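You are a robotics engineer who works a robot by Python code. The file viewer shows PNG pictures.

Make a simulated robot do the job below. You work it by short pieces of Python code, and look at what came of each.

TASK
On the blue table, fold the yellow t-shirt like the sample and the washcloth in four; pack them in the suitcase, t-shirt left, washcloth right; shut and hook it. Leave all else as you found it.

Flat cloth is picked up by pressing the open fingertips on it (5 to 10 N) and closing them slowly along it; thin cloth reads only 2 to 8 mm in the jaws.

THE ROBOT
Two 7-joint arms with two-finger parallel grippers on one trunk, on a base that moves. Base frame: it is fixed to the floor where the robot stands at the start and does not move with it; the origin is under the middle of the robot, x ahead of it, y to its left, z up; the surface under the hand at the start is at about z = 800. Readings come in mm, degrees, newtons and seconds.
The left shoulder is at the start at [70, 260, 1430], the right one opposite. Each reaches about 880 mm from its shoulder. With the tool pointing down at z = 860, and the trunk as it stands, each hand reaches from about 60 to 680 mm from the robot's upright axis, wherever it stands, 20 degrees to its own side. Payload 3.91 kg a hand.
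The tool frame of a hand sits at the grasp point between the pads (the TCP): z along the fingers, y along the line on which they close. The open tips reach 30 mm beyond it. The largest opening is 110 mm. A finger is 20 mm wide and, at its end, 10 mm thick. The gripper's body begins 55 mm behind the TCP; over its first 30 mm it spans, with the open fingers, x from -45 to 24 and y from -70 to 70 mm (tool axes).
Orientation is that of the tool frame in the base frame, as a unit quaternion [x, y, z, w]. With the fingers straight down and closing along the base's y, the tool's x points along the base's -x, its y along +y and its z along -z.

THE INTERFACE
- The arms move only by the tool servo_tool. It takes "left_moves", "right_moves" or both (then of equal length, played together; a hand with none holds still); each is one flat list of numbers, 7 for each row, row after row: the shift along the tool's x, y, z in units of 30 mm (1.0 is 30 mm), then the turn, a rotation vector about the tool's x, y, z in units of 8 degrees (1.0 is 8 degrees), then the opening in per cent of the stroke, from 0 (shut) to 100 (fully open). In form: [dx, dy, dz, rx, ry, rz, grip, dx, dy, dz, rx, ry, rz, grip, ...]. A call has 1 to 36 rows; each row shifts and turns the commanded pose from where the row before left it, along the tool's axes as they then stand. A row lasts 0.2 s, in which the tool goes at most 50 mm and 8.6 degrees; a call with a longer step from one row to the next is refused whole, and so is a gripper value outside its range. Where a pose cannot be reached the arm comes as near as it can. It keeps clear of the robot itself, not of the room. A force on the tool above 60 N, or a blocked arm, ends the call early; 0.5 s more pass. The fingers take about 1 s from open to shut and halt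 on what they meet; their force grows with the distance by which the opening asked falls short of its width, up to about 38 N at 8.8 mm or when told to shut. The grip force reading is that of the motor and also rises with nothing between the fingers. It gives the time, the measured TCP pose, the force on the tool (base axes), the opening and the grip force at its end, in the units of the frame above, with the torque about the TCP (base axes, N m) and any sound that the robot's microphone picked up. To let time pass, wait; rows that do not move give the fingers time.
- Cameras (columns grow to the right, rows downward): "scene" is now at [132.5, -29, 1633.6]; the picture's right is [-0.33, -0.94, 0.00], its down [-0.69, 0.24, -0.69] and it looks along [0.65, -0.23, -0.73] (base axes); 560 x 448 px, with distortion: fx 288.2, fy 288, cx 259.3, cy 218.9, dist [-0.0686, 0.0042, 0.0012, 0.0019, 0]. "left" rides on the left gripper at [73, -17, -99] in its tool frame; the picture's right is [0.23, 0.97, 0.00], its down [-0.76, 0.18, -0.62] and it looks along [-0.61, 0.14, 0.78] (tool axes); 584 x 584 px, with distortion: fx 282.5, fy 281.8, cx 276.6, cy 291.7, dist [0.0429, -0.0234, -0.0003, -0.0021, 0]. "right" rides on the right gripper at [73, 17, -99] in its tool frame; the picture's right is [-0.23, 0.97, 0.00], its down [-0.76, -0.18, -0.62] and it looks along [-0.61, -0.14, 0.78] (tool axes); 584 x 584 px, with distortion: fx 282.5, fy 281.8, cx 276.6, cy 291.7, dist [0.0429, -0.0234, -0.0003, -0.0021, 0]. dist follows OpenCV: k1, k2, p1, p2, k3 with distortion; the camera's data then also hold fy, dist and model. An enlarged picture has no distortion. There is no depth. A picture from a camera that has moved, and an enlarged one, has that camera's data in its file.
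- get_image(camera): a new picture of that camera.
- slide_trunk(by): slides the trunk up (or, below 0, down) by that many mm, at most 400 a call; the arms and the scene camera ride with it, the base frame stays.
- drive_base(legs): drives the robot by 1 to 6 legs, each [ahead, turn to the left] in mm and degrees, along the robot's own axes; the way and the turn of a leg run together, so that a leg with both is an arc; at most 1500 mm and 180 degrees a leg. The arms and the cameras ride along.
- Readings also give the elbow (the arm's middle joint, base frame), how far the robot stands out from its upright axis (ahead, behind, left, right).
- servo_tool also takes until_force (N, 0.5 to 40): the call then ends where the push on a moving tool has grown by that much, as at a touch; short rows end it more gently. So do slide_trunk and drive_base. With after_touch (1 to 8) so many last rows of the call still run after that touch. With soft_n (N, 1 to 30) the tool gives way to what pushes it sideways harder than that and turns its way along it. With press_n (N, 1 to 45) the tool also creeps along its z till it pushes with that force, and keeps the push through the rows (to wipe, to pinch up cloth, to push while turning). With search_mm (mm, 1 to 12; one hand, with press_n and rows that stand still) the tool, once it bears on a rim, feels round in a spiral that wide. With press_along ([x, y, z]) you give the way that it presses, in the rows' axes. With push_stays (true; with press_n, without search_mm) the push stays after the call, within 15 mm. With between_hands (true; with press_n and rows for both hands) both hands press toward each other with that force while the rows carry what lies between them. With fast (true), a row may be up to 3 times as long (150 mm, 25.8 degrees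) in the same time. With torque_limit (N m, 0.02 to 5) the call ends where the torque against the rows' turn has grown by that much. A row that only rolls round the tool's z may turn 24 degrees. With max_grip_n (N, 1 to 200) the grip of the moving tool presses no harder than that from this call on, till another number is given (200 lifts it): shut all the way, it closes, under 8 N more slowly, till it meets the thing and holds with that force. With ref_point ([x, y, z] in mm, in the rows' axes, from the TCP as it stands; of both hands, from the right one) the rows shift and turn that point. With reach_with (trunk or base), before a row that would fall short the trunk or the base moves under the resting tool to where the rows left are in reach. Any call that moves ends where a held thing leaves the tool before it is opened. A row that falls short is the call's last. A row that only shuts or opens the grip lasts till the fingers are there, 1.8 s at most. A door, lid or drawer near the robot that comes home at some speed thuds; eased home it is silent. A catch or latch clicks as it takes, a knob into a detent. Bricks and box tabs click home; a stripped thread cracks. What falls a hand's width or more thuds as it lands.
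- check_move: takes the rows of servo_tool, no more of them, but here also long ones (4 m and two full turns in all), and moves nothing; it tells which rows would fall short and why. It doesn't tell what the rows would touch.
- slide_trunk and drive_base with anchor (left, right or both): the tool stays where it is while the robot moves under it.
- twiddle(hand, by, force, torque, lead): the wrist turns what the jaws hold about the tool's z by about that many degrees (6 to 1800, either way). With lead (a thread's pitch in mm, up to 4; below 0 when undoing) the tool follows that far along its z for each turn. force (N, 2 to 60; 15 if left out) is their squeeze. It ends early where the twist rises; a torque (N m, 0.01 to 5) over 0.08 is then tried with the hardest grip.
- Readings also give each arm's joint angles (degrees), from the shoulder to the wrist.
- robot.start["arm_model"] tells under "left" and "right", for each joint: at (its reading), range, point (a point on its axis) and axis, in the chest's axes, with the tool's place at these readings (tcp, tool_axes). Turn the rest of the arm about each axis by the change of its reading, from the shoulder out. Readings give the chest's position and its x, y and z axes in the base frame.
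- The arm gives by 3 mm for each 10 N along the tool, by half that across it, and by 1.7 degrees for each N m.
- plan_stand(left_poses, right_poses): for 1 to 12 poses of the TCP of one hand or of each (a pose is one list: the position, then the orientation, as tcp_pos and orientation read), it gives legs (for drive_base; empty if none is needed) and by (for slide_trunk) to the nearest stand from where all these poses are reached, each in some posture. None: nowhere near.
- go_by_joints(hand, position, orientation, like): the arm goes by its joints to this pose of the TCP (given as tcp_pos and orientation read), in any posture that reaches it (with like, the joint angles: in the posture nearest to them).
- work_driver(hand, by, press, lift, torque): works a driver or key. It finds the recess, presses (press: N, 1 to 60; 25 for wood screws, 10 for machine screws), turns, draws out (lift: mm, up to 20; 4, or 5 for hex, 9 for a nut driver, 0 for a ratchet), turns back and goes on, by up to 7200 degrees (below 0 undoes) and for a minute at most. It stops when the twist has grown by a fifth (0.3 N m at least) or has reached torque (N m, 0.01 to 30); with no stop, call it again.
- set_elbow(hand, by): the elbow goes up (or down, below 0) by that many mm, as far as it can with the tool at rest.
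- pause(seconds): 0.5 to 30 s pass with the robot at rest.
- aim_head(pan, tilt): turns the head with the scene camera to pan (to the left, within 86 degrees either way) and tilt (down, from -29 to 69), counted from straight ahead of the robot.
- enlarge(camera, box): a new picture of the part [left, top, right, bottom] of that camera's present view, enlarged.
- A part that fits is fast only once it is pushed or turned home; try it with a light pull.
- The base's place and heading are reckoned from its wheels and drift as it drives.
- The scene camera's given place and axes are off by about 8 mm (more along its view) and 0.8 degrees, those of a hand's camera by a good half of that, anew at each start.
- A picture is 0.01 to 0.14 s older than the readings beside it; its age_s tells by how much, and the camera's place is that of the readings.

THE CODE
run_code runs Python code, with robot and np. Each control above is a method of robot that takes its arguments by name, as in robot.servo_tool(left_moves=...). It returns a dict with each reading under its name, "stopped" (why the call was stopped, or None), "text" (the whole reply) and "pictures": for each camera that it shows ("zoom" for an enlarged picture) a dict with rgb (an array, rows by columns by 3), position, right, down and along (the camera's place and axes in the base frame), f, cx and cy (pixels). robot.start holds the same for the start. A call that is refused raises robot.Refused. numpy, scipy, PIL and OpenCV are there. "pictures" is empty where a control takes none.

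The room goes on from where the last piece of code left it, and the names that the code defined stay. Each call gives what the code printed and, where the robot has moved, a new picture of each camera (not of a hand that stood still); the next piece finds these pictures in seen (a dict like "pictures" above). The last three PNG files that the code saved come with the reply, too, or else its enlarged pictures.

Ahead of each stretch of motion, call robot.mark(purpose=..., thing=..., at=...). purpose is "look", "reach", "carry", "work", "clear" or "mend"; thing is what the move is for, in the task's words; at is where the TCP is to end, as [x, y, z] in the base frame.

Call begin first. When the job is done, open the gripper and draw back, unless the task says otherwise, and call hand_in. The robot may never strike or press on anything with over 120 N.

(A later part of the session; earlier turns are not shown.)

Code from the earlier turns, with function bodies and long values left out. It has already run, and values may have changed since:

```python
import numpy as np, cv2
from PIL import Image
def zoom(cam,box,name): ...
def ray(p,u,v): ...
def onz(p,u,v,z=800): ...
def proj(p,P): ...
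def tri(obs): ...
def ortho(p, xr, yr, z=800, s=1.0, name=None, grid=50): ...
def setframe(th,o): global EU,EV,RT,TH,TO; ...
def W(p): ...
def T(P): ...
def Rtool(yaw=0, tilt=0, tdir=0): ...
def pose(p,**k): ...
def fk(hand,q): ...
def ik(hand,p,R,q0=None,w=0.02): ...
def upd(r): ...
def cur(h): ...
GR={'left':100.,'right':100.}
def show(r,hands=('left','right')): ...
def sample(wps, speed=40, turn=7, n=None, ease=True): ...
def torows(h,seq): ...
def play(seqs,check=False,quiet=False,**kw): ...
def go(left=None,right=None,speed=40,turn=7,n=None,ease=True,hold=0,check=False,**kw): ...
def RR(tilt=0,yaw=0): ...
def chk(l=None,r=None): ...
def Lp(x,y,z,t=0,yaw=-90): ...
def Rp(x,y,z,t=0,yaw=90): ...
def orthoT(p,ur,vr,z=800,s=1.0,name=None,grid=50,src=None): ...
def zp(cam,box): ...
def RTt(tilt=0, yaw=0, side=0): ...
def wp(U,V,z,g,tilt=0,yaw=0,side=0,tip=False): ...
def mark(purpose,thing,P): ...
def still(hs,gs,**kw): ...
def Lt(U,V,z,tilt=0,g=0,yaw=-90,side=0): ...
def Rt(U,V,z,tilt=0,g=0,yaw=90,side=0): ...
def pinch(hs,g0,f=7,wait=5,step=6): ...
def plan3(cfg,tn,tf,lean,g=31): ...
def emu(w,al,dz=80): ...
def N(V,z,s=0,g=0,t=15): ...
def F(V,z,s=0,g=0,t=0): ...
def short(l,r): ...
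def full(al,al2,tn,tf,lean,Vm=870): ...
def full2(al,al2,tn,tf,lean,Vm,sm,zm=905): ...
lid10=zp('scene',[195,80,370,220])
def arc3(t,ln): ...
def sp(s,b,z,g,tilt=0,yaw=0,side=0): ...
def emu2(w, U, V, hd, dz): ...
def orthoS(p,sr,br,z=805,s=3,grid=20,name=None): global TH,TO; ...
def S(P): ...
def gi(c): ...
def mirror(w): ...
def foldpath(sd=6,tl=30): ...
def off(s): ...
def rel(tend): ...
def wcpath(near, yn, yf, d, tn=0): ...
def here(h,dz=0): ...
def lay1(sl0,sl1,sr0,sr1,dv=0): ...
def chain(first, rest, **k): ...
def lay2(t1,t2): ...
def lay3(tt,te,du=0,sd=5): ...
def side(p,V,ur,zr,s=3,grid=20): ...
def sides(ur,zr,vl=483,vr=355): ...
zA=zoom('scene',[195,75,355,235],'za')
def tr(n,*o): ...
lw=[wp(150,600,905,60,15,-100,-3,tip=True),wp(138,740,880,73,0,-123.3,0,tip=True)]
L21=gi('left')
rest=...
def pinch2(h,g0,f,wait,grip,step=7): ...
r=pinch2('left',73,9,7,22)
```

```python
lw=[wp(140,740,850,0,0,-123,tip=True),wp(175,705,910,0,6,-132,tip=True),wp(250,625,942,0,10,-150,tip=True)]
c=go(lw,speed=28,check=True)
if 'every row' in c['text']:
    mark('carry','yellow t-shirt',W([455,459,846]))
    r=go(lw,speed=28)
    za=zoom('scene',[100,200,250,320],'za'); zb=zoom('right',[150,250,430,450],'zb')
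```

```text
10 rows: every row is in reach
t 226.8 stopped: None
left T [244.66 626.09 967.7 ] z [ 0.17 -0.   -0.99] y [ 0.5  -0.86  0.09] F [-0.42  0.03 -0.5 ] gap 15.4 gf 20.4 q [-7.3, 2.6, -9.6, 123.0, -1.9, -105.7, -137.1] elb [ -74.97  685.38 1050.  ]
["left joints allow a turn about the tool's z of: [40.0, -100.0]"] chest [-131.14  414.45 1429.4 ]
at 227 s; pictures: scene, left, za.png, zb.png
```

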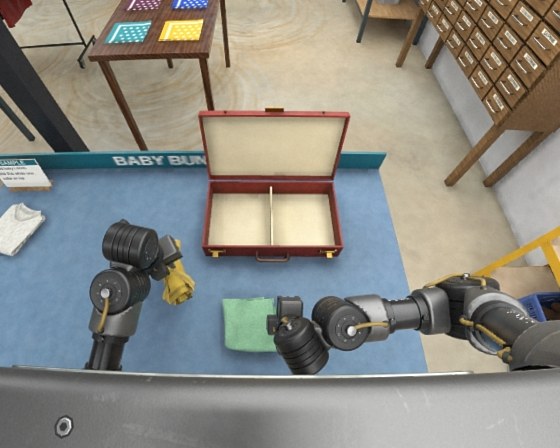

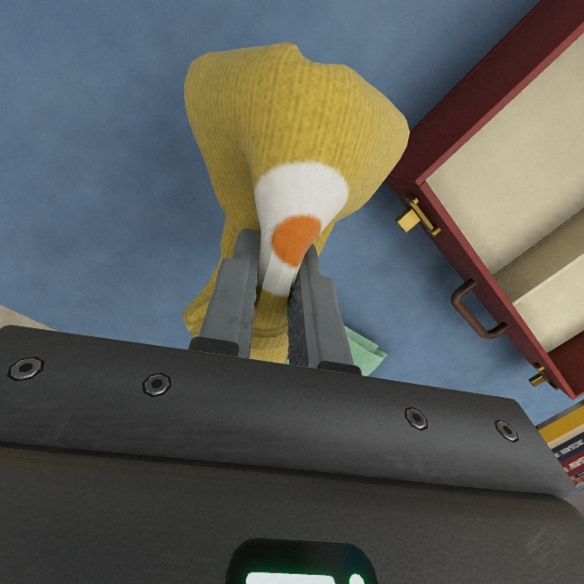

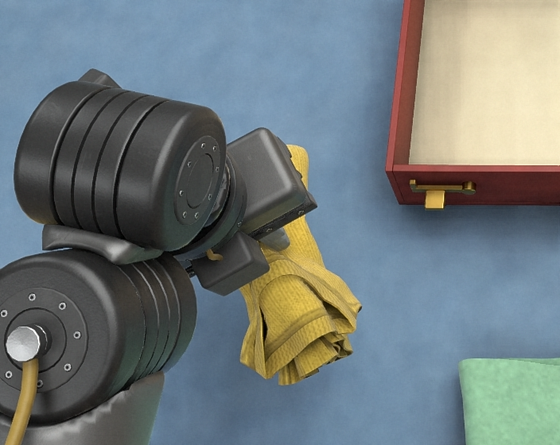

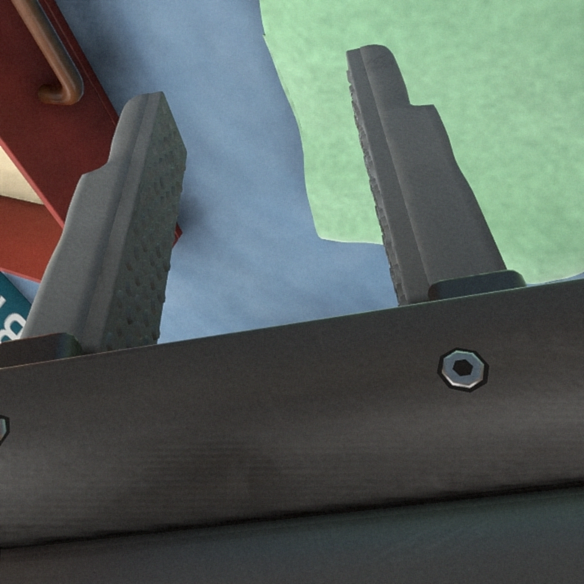

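```python
lw=[wp(350,540,958,0,10,-168,tip=True),wp(450,463,945,0,3,-180,tip=True),wp(463,459,895,0,0,-181,tip=True),wp(463,459,848,0,0,-181,tip=True)]
c=go(lw,speed=28,check=True)
if 'every row' in c['text']:
    r=go(lw,speed=28)
    za=zoom('scene',[190,160,300,260],'za')
```

```text
15 rows: every row is in reach
t 230.8 stopped: None
left T [463.31 458.64 877.5 ] z [-0. -0. -1.] y [-0.02 -1.    0.  ] F [0.09 0.35 0.  ] gap 14.7 gf 21.0 q [38.6, -12.0, -17.9, 38.3, -11.1, -78.3, -148.0] elb [ 194.27  581.78 1160.  ]
["left joints allow a turn about the tool's z of: [60.0, -40.0]"] chest [-131.23  414.24 1429.4 ]
at 231 s; pictures: scene, left, za.png
```

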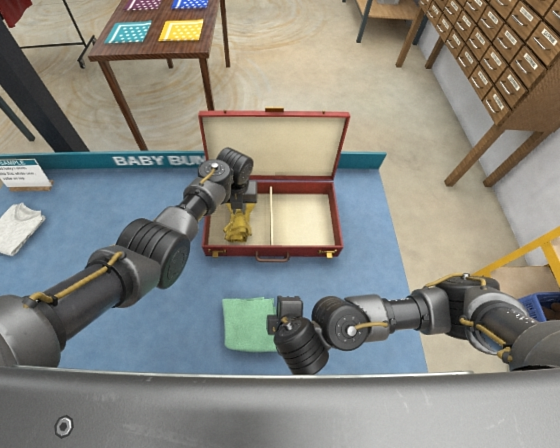

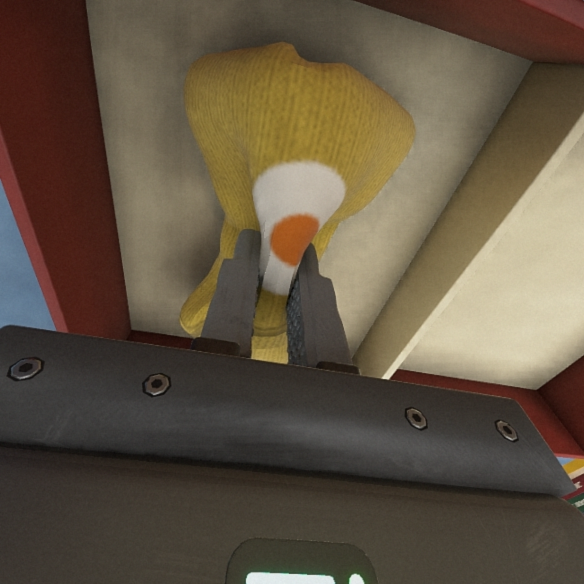

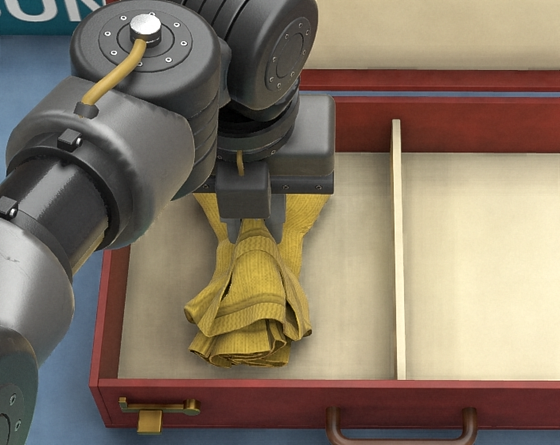

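```python
r=go([wp(463,459,828,0,0,-181,tip=True)],speed=6)
za=zoom('scene',[205,185,280,252],'za')
```

```text
t 232.3 stopped: None
left T [462.48 458.97 858.4 ] z [-0. -0. -1.] y [-0.02 -1.    0.  ] F [0.15 0.13 1.6 ] gap 14.7 gf 21.5 q [40.9, -12.6, -18.5, 30.2, -10.0, -72.4, -148.5] elb [ 203.89  576.94 1171.  ]
["left joints allow a turn about the tool's z of: [50.0, -40.0]"] chest [-131.37  414.25 1429.5 ]
at 232 s; pictures: scene, left, za.png
```

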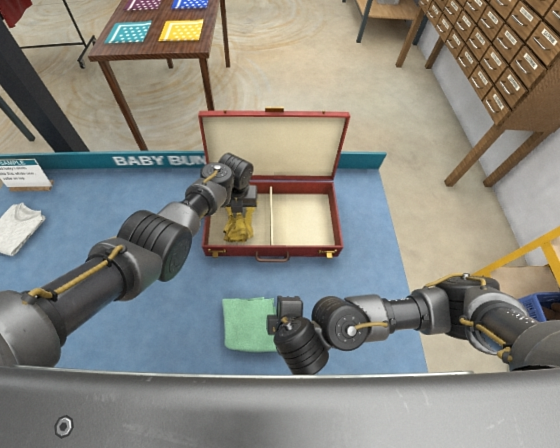

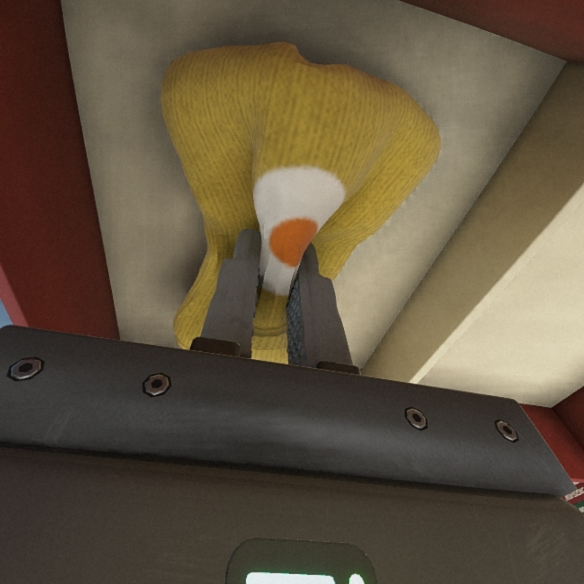

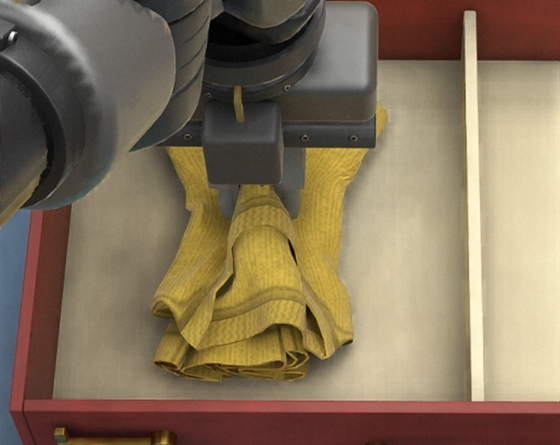

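```python
za=zoom('scene',[217,215,261,250],'za'); zb=zoom('left',[150,170,390,410],'zb')
```

```text
at 232 s; pictures: za.png, zb.png
```

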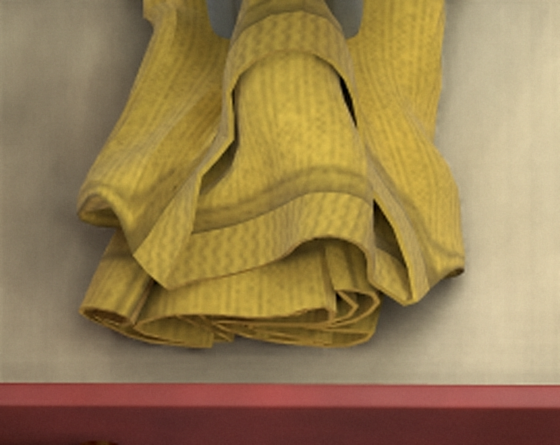

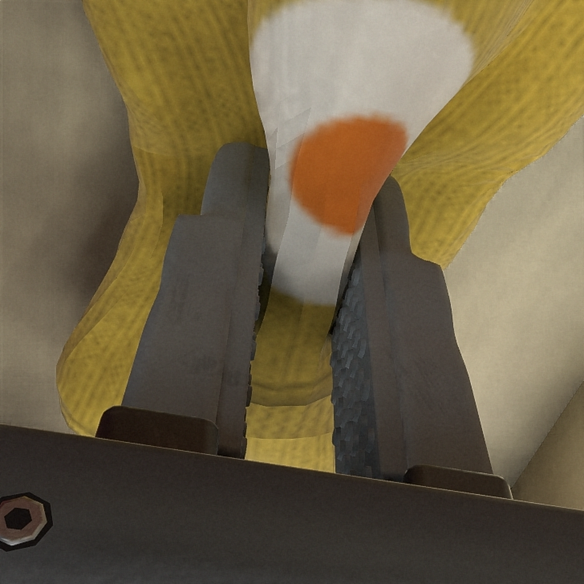

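```python
mark('carry','yellow t-shirt',W([463,459,850]))
rows=[[0,0,0,0,0,0,0]]*3+[[0.004*(-1)**i,0,0,0,0,0,g] for i,g in enumerate(np.linspace(21,76,9))]+[[0,0,0,0,0,0,76]]
r=upd(robot.servo_tool(left_moves=[float(x) for row in rows for x in row],press_n=3)); GR['left']=76; show(r,['left'])
za=zoom('scene',[205,185,280,252],'za')
```

```text
t 236.0 stopped: None
left T [462.9  458.94 849.9 ] z [-0.01  0.   -1.  ] y [-0.02 -1.   -0.  ] F [-0.09 -0.35  1.5 ] gap 83.9 gf 0.1 q [43.0, -13.4, -18.5, 24.0, -9.0, -68.6, -149.2] elb [ 212.1   572.19 1182.  ]
["left joints allow a turn about the tool's z of: [40.0, -30.0]"] chest [-131.51  414.26 1429.4 ]
at 236 s; pictures: scene, left, za.png
```

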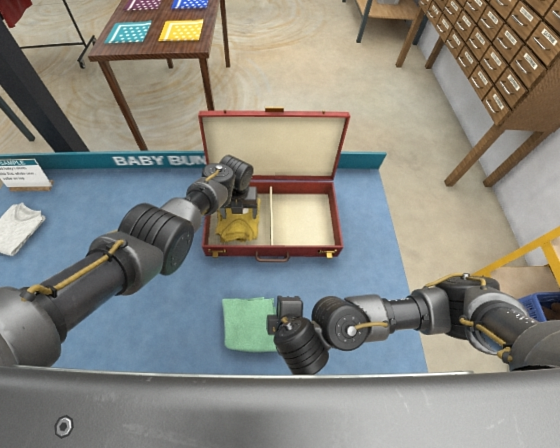

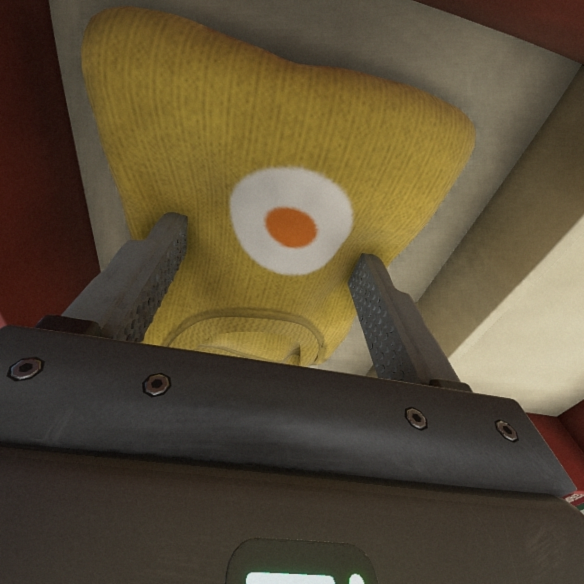

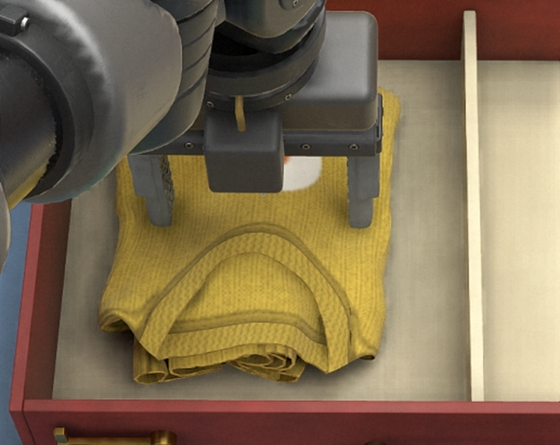

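```python
za=zoom('scene',[215,218,261,250],'za')
Image.fromarray(za['rgb']).resize((1120,890),Image.LANCZOS).save('za.png')
orthoT(za,(330,470),(370,560),z=815,s=5,grid=20,name='o4');
```

```text
at 236 s; pictures: za.png, o4.png
```

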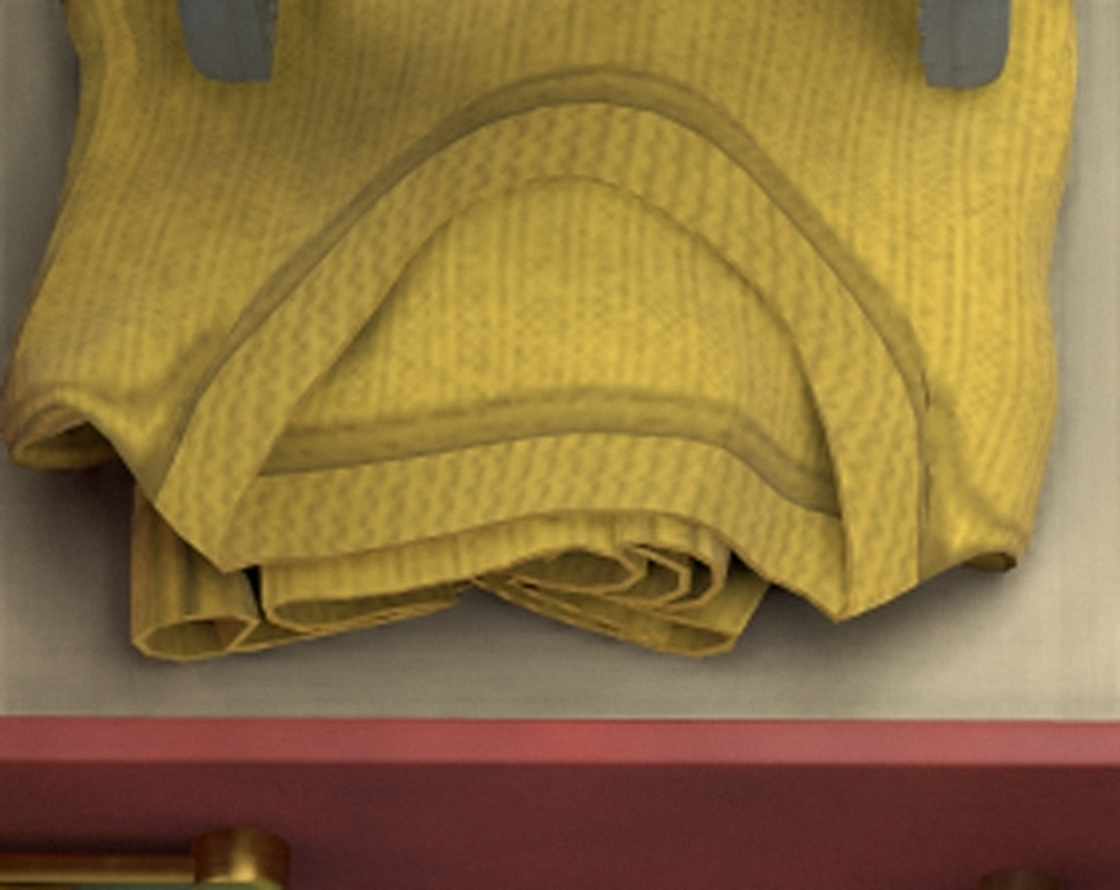

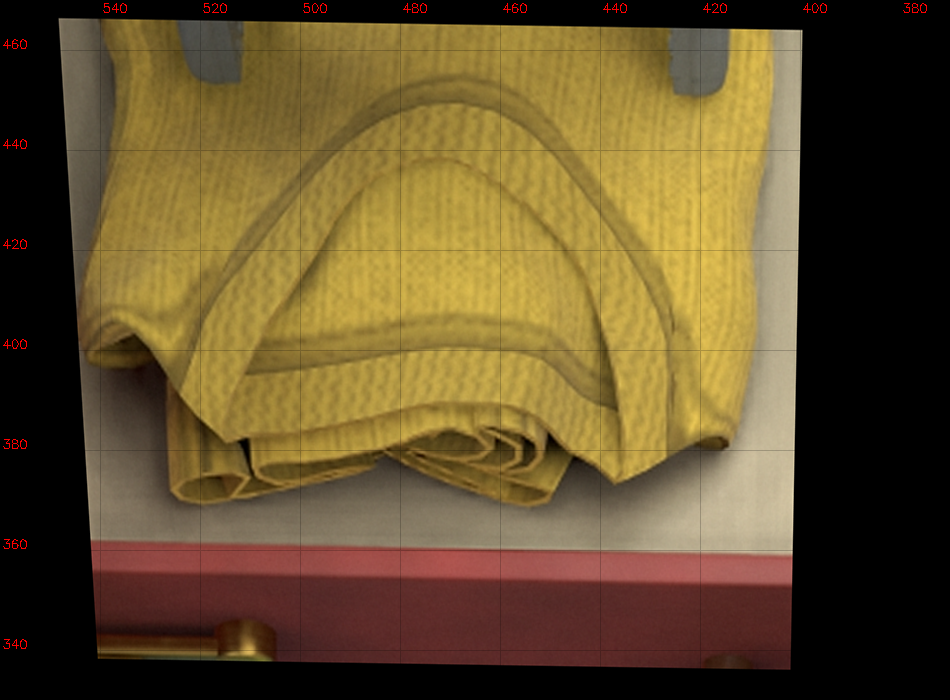

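```python
zD=zoom('scene',[190,100,360,200],'za')
zE=zoom('scene',[250,100,300,125],'zb')
print(T(zA['position']),T(zD['position']),T(lid10['position']))
Image.fromarray(lid10['rgb']).save('zc.png')
```

```text
[-111.81  414.33 1613.9 ] [  -9.64  412.33 1614.4 ] [ -77.27  431.27 1614.5 ]
at 236 s; pictures: za.png, zb.png, zc.png
```

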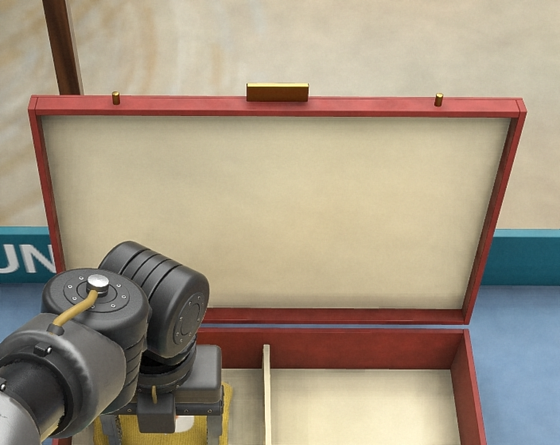

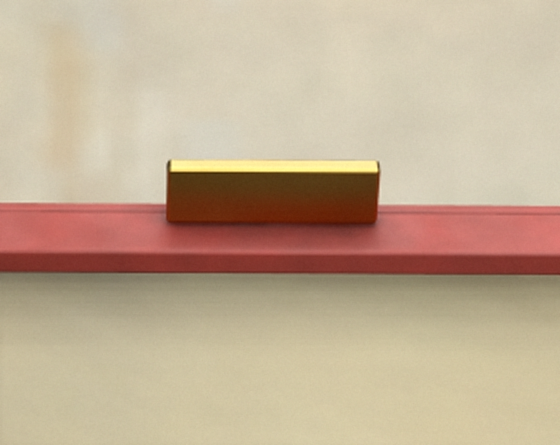

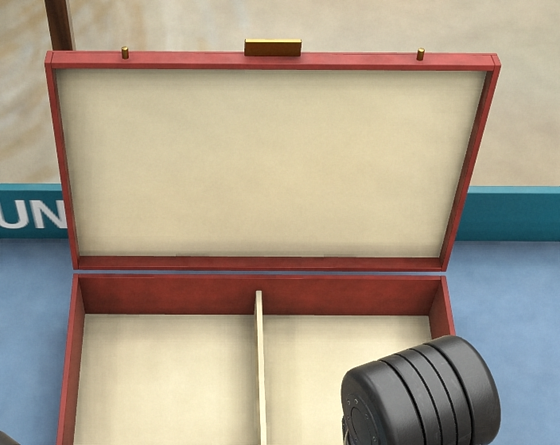

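```python
def bywidth(p,a,b,wd=404.5):
    best=None
    for z in np.arange(800,1300,0.5):
        A,B=onz(p,*a,z),onz(p,*b,z); e=abs(np.linalg.norm(A-B)-wd)
        if best is None or e<best[0]: best=(e,T(A),T(B))
    return best[1:]
print('front top',bywidth(zA,(90,391),(454,393)))
print('back top',bywidth(zA,(107,229),(430,233)))
print('lid top rim edge zA',bywidth(zA,(80,45),(473,48)))
print('lid top outer zA',bywidth(zA,(82,35),(471,38)))
print('lid top rim edge zD',bywidth(zD,(28,110),(527,113)))
print('lid top outer zD',bywidth(zD,(31,95),(522,98)))
print('lid bottom rim',bywidth(lid10,(73,269),(447,271)))
tr('tab tip',(zA,277,26),(zD,277.5,84),(lid10,273,40))
tr('pinL',(zA,149,32),(zD,115.5,93),(lid10,125,48))
tr('pinR',(zA,404,34),(zD,438.5,95),(lid10,421,50))
```

```text
front top (array([335.81, 570.66, 866.  ]), array([327.26, 166.21, 866.  ]))
back top (array([568.73, 566.72, 872.  ]), array([556.14, 162.44, 872.  ]))
lid top rim edge zA (array([ 612.25,  564.98, 1099.  ]), array([ 601.45,  160.56, 1099.  ]))
lid top outer zA (array([ 628.57,  564.29, 1099.  ]), array([ 617.67,  159.95, 1099.  ]))
lid top rim edge zD (array([ 609.45,  565.18, 1098.  ]), array([ 599.43,  160.99, 1098.  ]))
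lid top outer zD (array([ 630.55,  565.11, 1095.5 ]), array([ 620.42,  160.71, 1095.5 ]))
lid bottom rim (array([569.63, 566.67, 873.  ]), array([561.06, 162.27, 873.  ]))
tab tip [ 613.97  363.1  1117.15] [0.6 0.3 0.4]
pinL [ 600.53  491.49 1120.85] [0.3 0.  0.4]
pinR [ 599.12  236.   1117.01] [0.7 0.5 0.2]
at 236 s; pictures: none, as the robot has not moved
```

```python
L22=gi('left'); orthoT(L22,(400,590),(350,570),z=822,s=3.5,grid=20,name='o4')
def fixpath(Up=500,tl=22):
    P=[(Up,880,0),(Up,812,0),(Up-10,880,10),(Up-50,950,20),(385,965,20),(378,945,20),(420,900,20),(465,855,tl*.7),(Up,822,tl*.3)]
    return [wp(U,509,z,0,t,-91,-5,tip=True) for U,z,t in P],[wp(U,409,z,0,t,89,5,tip=True) for U,z,t in P]
l,r_=fixpath()
l0=[wp(463,459,900,60,0,-181,tip=True),wp(470,520,910,40,0,-120,tip=True)]; r0=[here('right'),wp(350,330,930,40,10,90,tip=True)]
for U,V,hd,dz in [(-131,414,-0.8,-100),(-131,414,5,-100),(-70,418,5,-40),(-40,420,5,0),(-70,418,8,-40)]:
    print(U,V,hd,dz,short([l0[0]]+[emu2(w,U,V,hd,dz) for w in l0[1:]+l],[r0[0]]+[emu2(w,U,V,hd,dz) for w in r0[1:]+r_]))
```

```text
-131 414 -0.8 -100 right hand would fall short: row 2, 3, 4, 5, 10 (row 2: joint 6 at its end (1 is at the shoulder); short by 31.0 mm and 2.0 degrees; the last pose is in reach with the trunk moved by -150.0 mm)
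-131 414 5 -100 right hand would fall short: row 2, 3 (row 2: joint 6 at its end (1 is at the shoulder); short by 42.0 mm and 4.0 degrees; another posture of the arm reaches the last pose)
-70 418 5 -40 left hand would fall short: row 3, 4, 5, 10 (row 3: the arm would meet the robot's body; short by 33.0 mm and 22.0 degrees; another posture of the arm reaches the last pose)
right hand would fall short: row 3, 4, 5, 11 (row 3: the arm would meet the robot's body; short by 11.0 mm and 1.0 degrees; another posture of the arm reaches the last pose)
-40 420 5 0 left hand would fall short: row 3, 4, 5, 6, 10 (row 3: the arm would meet the robot's body; short by 39.0 mm and 27.0 degrees; another posture of the arm reaches the last pose)
right hand would fall short: row 3, 4, 5 (row 3: the arm would meet the robot's body; short by 42.0 mm and 3.0 degrees; another posture of the arm reaches the last pose)
-70 418 8 -40 every row is in reach
at 236 s; pictures: scene, o4.png
```

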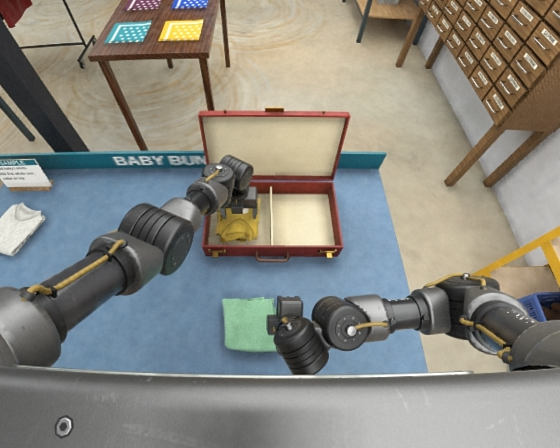

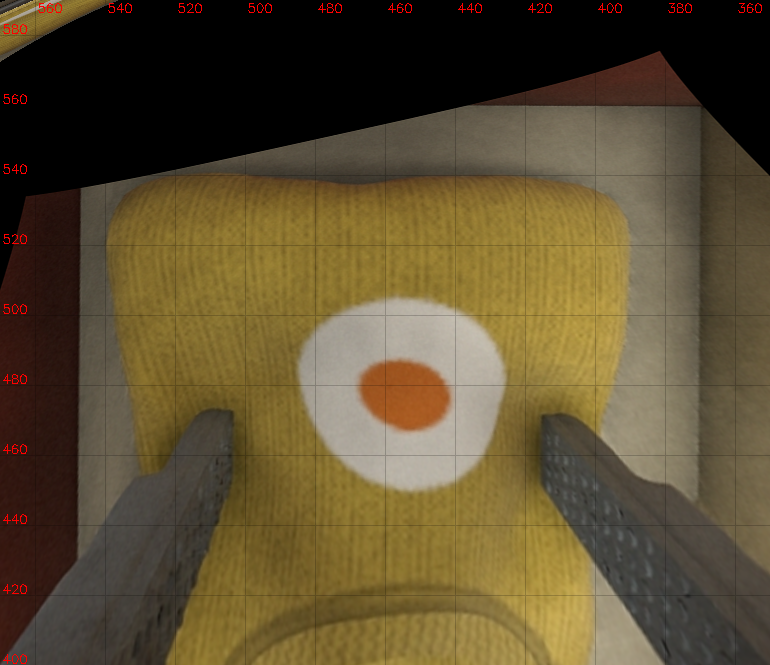

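```python
def fixpath(Up=503,t1=10):
    P=[(Up,885,0),(Up,808,0),(Up-8,880,t1/2),(Up-50,945,t1),(392,958,t1),(385,940,t1),(420,900,t1),(465,855,t1/2),(Up,822,0)]
    return [wp(U,516,z,0,t,-91,-5,tip=True) for U,z,t in P],[wp(U,414,z,0,t,89,5,tip=True) for U,z,t in P]
l,r_=fixpath()
for hd,dz in [(5,-100),(7,-100),(9,-100),(11,-100),(9,-80),(9,-120),(7,-120)]:
    l0=[wp(463,459,895,60,0,-181,tip=True),wp(455,470,935,50,5,-130,tip=True)]; r0=[wp(200,330,900,40,25,90,tip=True),wp(340,310,940,40,20,90,tip=True)]
    print(hd,dz,short(l0+[emu2(w,-131,414,hd,dz) for w in l],r0+[emu2(w,-131,414,hd,dz) for w in r_]))
```

```text
5 -100 right hand would fall short: row 7, 8 (row 7: joint 6 at its end (1 is at the shoulder); short by 21.0 mm and 0.0 degrees; another posture of the arm reaches the last pose)
7 -100 left hand would fall short: row 11 (row 11: joint 3 at its end (1 is at the shoulder); short by 6.0 mm and 1.0 degrees; another posture of the arm reaches the last pose)
right hand would fall short: row 7, 8 (row 7: joint 6 at its end (1 is at the shoulder); short by 29.0 mm and 0.0 degrees; another posture of the arm reaches the last pose)
9 -100 left hand would fall short: row 6, 7, 8, 9 (row 6: the arm would meet the robot's body; short by 34.0 mm and 2.0 degrees; another posture of the arm reaches the last pose)
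right hand would fall short: row 7, 8 (row 7: joint 6 at its end (1 is at the shoulder); short by 37.0 mm and 0.0 degrees; another posture of the arm reaches the last pose)
11 -100 left hand would fall short: row 4, 6, 7, 8, 9, 11 (row 4: the arm would meet the robot's body; short by 20.0 mm and 0.0 degrees; the last pose is in reach with the trunk moved by -50.0 mm)
right hand would fall short: row 7, 8 (row 7: joint 6 at its end (1 is at the shoulder); short by 44.0 mm and 0.0 degrees; another posture of the arm reaches the last pose)
9 -80 left hand would fall short: row 4, 11 (row 4: the arm is stretched; short by 17.0 mm and 0.0 degrees; the last pose is in reach with the trunk moved by -150.0 mm)
right hand would fall short: row 7 (row 7: joint 6 at its end (1 is at the shoulder); short by 8.0 mm and 0.0 degrees; another posture of the arm reaches the last pose)
9 -120 left hand would fall short: row 6, 7, 8, 9, 10 (row 6: the arm would meet the robot's body; short by 48.0 mm and 4.0 degrees; another posture of the arm reaches the last pose)
right hand would fall short: row 7, 8, 9 (row 7: joint 6 at its end (1 is at the shoulder); short by 63.0 mm and 0.0 degrees; another posture of the arm reaches the last pose)
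7 -120 right hand would fall short: row 7, 8 (row 7: joint 6 at its end (1 is at the shoulder); short by 55.0 mm and 0.0 degrees; another posture of the arm reaches the last pose)
at 236 s; pictures: scene
```

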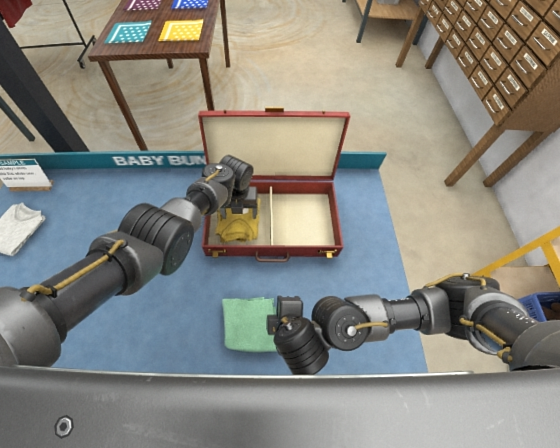

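```python
l,r_=fixpath(t1=19)
l0=[wp(463,459,895,60,0,-181,tip=True),wp(470,462,950,50,4,-135,tip=True)]; r0=[wp(200,330,900,40,25,90,tip=True),wp(370,330,955,40,18,87,tip=True)]
hl,hr=wp(490,516,895,41,0,-91,-5,tip=True),wp(490,414,895,41,0,89,5,tip=True)
E=lambda w: emu2(w,-131,414.3,5,-100)
print(short(l0+[E(hl)]+[E(w) for w in l],r0+[E(hr)]+[E(w) for w in r_]))
c=go(l0+[E(hl)],r0+[E(hr)],speed=35,check=True)
```

```text
every row is in reach
16 rows: every row is in reach
at 236 s; pictures: scene
```

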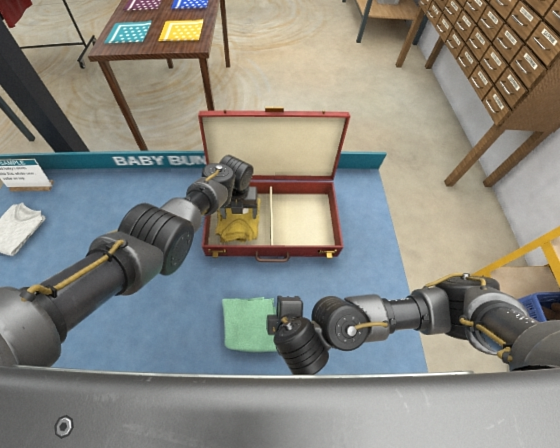

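```python
l0=[wp(463,459,895,76,0,-181,tip=True),wp(470,462,950,55,4,-135,tip=True)]
mark('mend','yellow t-shirt',W([503,516,845]))
r=go(l0+[E(hl)],r0+[E(hr)],speed=35)
r=upd(robot.drive_base(legs=[[0,5.8]])); show(r)
```

```text
t 240.2 stopped: None
left T [ 494.01  452.15 1024.7 ] z [-0.01 -0.09 -1.  ] y [ 0.99 -0.13  0.01] F [ 0.21 -0.08  0.2 ] gap 46.0 gf 0.1 q [41.1, -15.3, -13.5, 59.8, 12.3, -101.9, -88.1] elb [ 202.28  562.16 1175.  ]
right T [ 486.24  345.94 1024.9 ] z [ 0.01  0.08 -1.  ] y [-0.99  0.12 -0.  ] F [ 0.13 -0.15  0.1 ] gap 43.8 gf 0.1 q [38.8, -14.8, -6.1, 64.2, -13.0, -103.3, -57.4] elb [ 189.51  249.11 1164.  ]
["left joints allow a turn about the tool's z of: [170.0, -70.0]", "right joints allow a turn about the tool's z of: [30.0, -180.0]"] chest [-131.15  414.31 1429.1 ]
t 241.8 stopped: None
left T [ 487.99  513.59 1025.  ] z [ 0.   -0.09 -1.  ] y [ 1.   -0.03  0.01] F [ 0.14 -0.01  0.  ] gap 46.0 gf 0.0 q [41.2, -15.3, -13.4, 59.6, 12.2, -101.8, -88.2] elb [ 186.58  595.   1176.  ]
right T [ 490.18  406.84 1025.2 ] z [ 0.    0.09 -1.  ] y [-1.    0.02 -0.  ] F [ 0.   0.  -0.2] gap 43.8 gf 0.1 q [38.8, -14.8, -6.1, 64.2, -13.0, -103.3, -57.4] elb [ 203.54  281.55 1164.  ]
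[] chest [-131.07  413.31 1429.1 ]
at 242 s; pictures: scene, right, left
```

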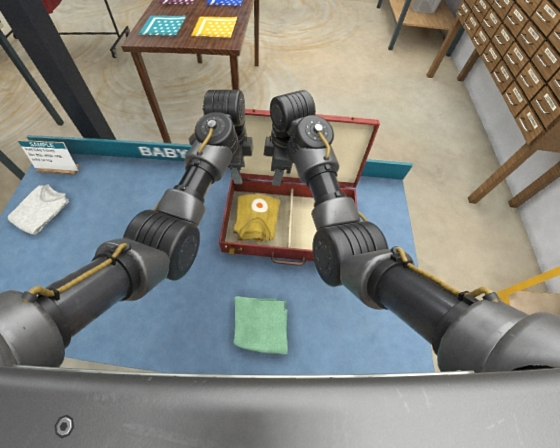

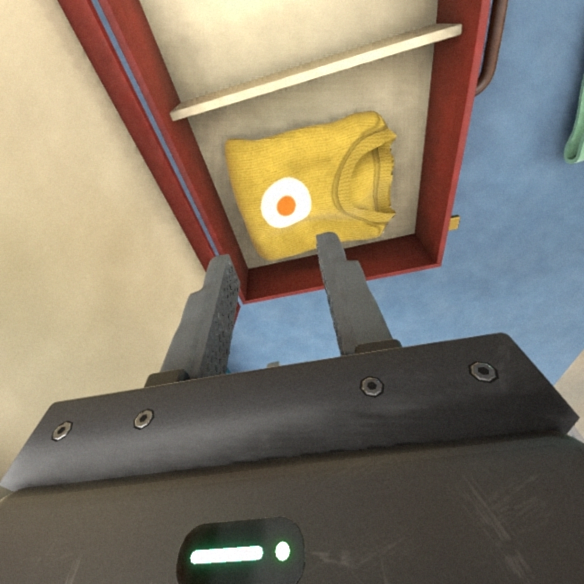

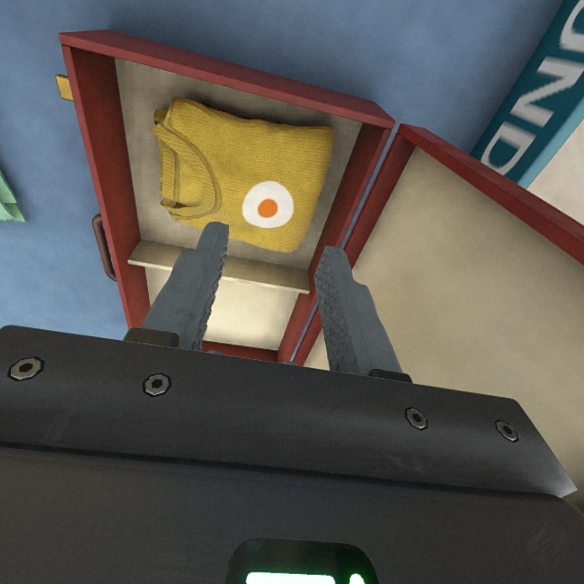

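```python
La,Ra=gi('left'),gi('right')
tr('print',(La,267,208),(Ra,286,206)); tr('neck front',(La,215,190),(Ra,338,186));
r=upd(robot.slide_trunk(by=-100)); show(r)
L23,R23=gi('left'),gi('right')
Image.fromarray(np.hstack([orthoT(p,(350,600),(360,570),z=820,s=2.8,grid=20) for p in (L23,R23)])).save('o4.png')
```

```text
print [488.61 457.97 849.22] [2.2 2.2]
neck front [433.68 458.34 833.57] [2.2 2.2]
t 243.7 stopped: None
left T [488.46 514.27 925.5 ] z [ 0.   -0.09 -1.  ] y [ 1.   -0.03  0.01] F [ 0.15  0.13 -0.2 ] gap 46.0 gf 0.1 q [41.3, -15.3, -13.3, 59.6, 12.0, -101.8, -88.0] elb [ 186.58  595.   1076.  ]
right T [490.07 407.41 926.3 ] z [ 0.01  0.09 -1.  ] y [-1.    0.02 -0.  ] F [-0.53 -0.6  -0.4 ] gap 43.8 gf 0.1 q [38.9, -14.9, -5.7, 64.3, -13.9, -103.5, -56.8] elb [ 204.29  282.21 1064.  ]
[] chest [-131.37  414.25 1328.8 ]
at 244 s; pictures: scene, right, left, o4.png
```

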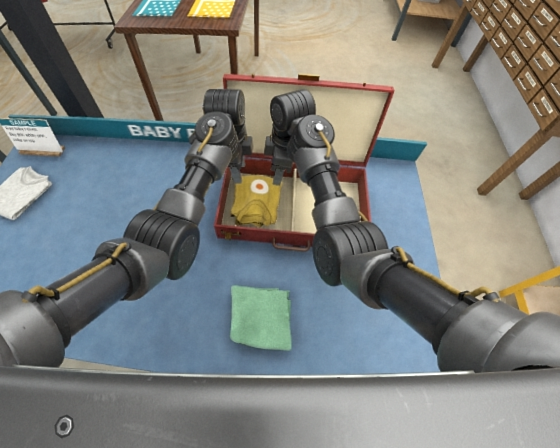

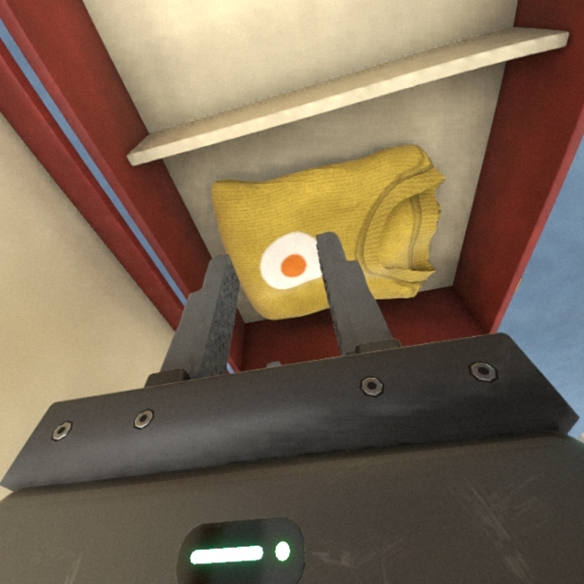

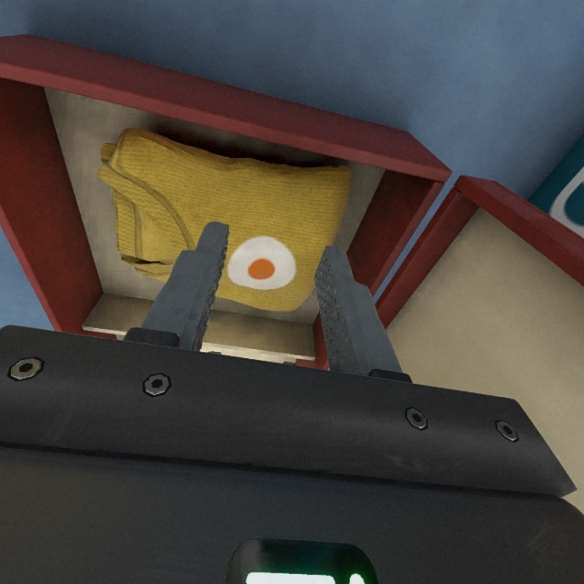

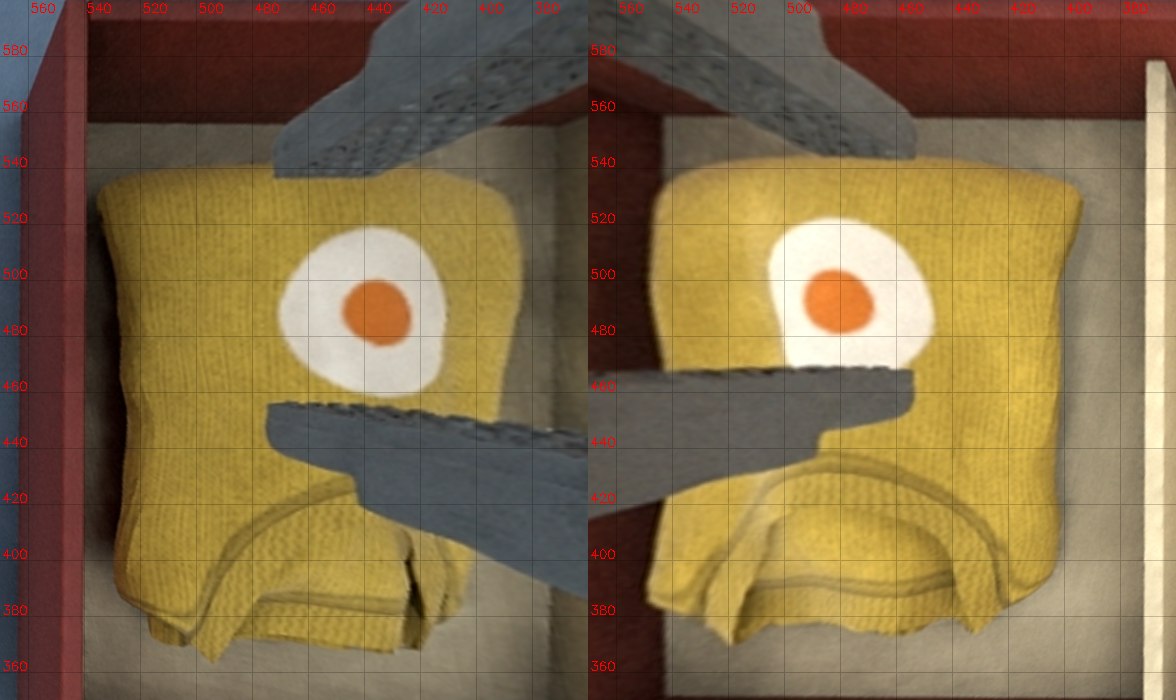

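```python
lw=[wp(497,515,860,41,0,-91,-5,tip=True),wp(502,515,822,41,0,-91,-5,tip=True)]; rw=[wp(497,413,860,41,0,89,5,tip=True),wp(502,413,822,41,0,89,5,tip=True)]
l,r_=fixpath(Up=502,t1=19)
t=short(lw+l[1:],rw+r_[1:]); print(t)
if 'every row' in t:
    r=go(lw,rw,speed=18)
    rows=[[0,0,0,0,0,0,41]]*6+[[0.004*(-1)**i,0,0,0,0,0,g] for i,g in enumerate(np.linspace(41,0,7)[1:])]+[[0,0,0,0,0,0,0]]*2
    fl=[float(x) for row in rows for x in row]
    r=upd(robot.servo_tool(left_moves=fl,right_moves=fl,press_n=8,max_grip_n=25)); GR.update(left=0,right=0); show(r)
    zoom('left',[130,110,430,410],'zb');zoom('right',[130,110,430,410],'zc');
```

```text
every row is in reach
t 245.4 stopped: None
left T [501.25 517.17 851.6 ] z [ 0.   -0.09 -1.  ] y [ 1.   -0.02  0.  ] F [-0.2   0.22  0.9 ] gap 43.0 gf 0.6 q [44.6, -16.2, -8.0, 39.7, 8.7, -85.2, -87.4] elb [ 200.61  592.73 1093.  ]
right T [501.89 410.65 851.3 ] z [ 0.    0.08 -1.  ] y [-1.    0.02 -0.  ] F [-0.07 -0.07  0.5 ] gap 43.7 gf 0.0 q [41.6, -13.0, -8.4, 46.2, -12.6, -87.5, -56.6] elb [ 218.55  272.13 1074.  ]
["left joints allow a turn about the tool's z of: [140.0, -10.0]", "right joints allow a turn about the tool's z of: [60.0, -160.0]"] chest [-131.28  414.45 1328.8 ]
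t 250.1 stopped: None
left T [501.19 516.18 844.6 ] z [ 0.01 -0.09 -1.  ] y [ 1.   -0.02  0.01] F [ 1.17 -0.57  7.6 ] gap 10.0 gf 22.6 q [45.0, -16.3, -7.3, 37.4, 8.0, -82.8, -87.1] elb [ 202.77  593.3  1095.  ]
right T [502.01 411.43 844.6 ] z [ 0.    0.09 -1.  ] y [-1.    0.02 -0.  ] F [ 0.04 -0.5   8.9 ] gap 7.2 gf 27.1 q [42.3, -13.0, -8.5, 43.5, -12.6, -85.3, -56.8] elb [ 222.12  272.62 1078.  ]
["left joints allow a turn about the tool's z of: [130.0, -10.0]", "right joints allow a turn about the tool's z of: [50.0, -160.0]"] chest [-133.5   414.09 1328.8 ]
at 250 s; pictures: scene, right, left, zb.png, zc.png
```

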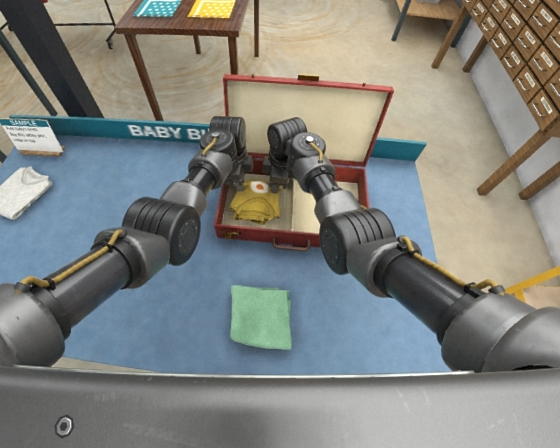

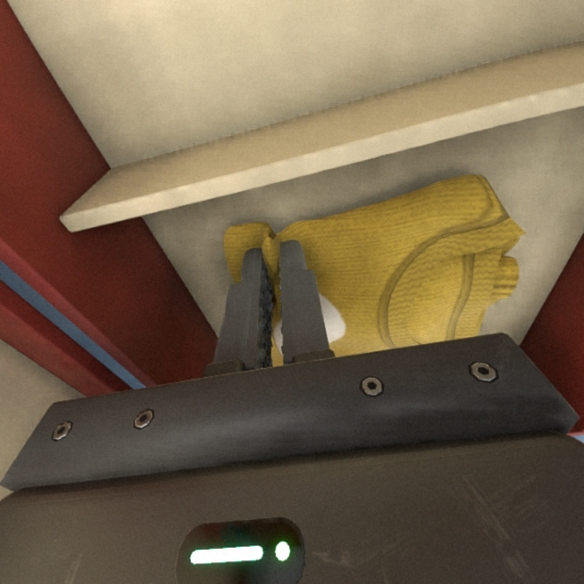

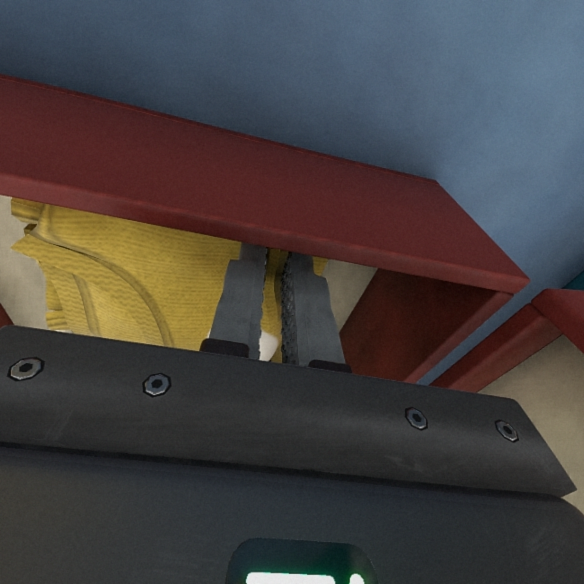

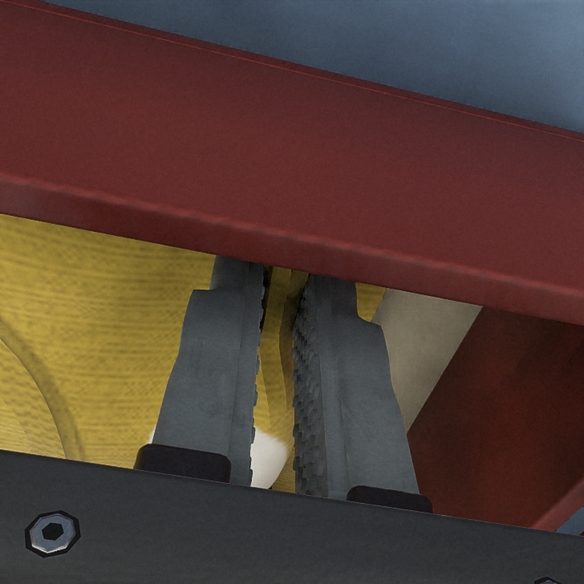

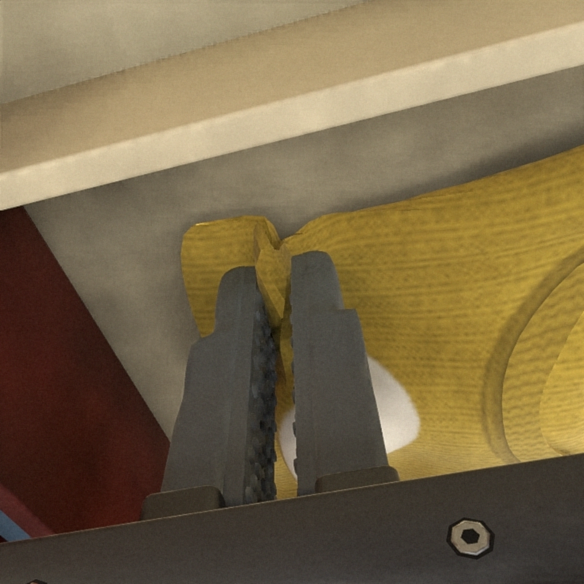

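```python
P=[(499,845,0,0),(485,895,8,1),(455,945,17,3),(425,962,19,4)]
lw=[wp(U,513+d,z,0,t,-91,-5,tip=True) for U,z,t,d in P]; rw=[wp(U,413-d,z,0,t,89,5,tip=True) for U,z,t,d in P]
c=go(lw,rw,speed=22,check=True)
if 'every row' in c['text']:
    mark('mend','yellow t-shirt',lw[-1][0])
    r=go(lw,rw,speed=22)
    zoom('left',[110,80,440,410],'zb');zoom('right',[110,80,440,410],'zc');za=zoom('scene',[205,150,315,250],'za')
```

```text
10 rows: every row is in reach
t 252.6 stopped: None
left T [416.23 518.19 986.3 ] z [ 0.31 -0.08 -0.95] y [0.95 0.01 0.31] F [ 0.25 -0.58 -0.3 ] gap 9.6 gf 22.9 q [26.5, -6.4, -27.6, 100.2, 11.7, -108.2, -76.8] elb [ 112.77  639.19 1007.  ]
right T [415.34 406.31 986.3 ] z [ 0.32  0.09 -0.94] y [-0.95  0.05 -0.32] F [ 0.03  0.56 -0.4 ] gap 7.0 gf 25.2 q [24.2, -9.3, -22.2, 101.8, -11.0, -109.0, -49.3] elb [ 132.04  247.67 1002.  ]
["left joints allow a turn about the tool's z of: [60.0, -30.0]", "right joints allow a turn about the tool's z of: [10.0, -10.0]"] chest [-131.16  414.16 1329.5 ]
at 254 s; pictures: scene, right, left, zb.png, zc.png, za.png
```

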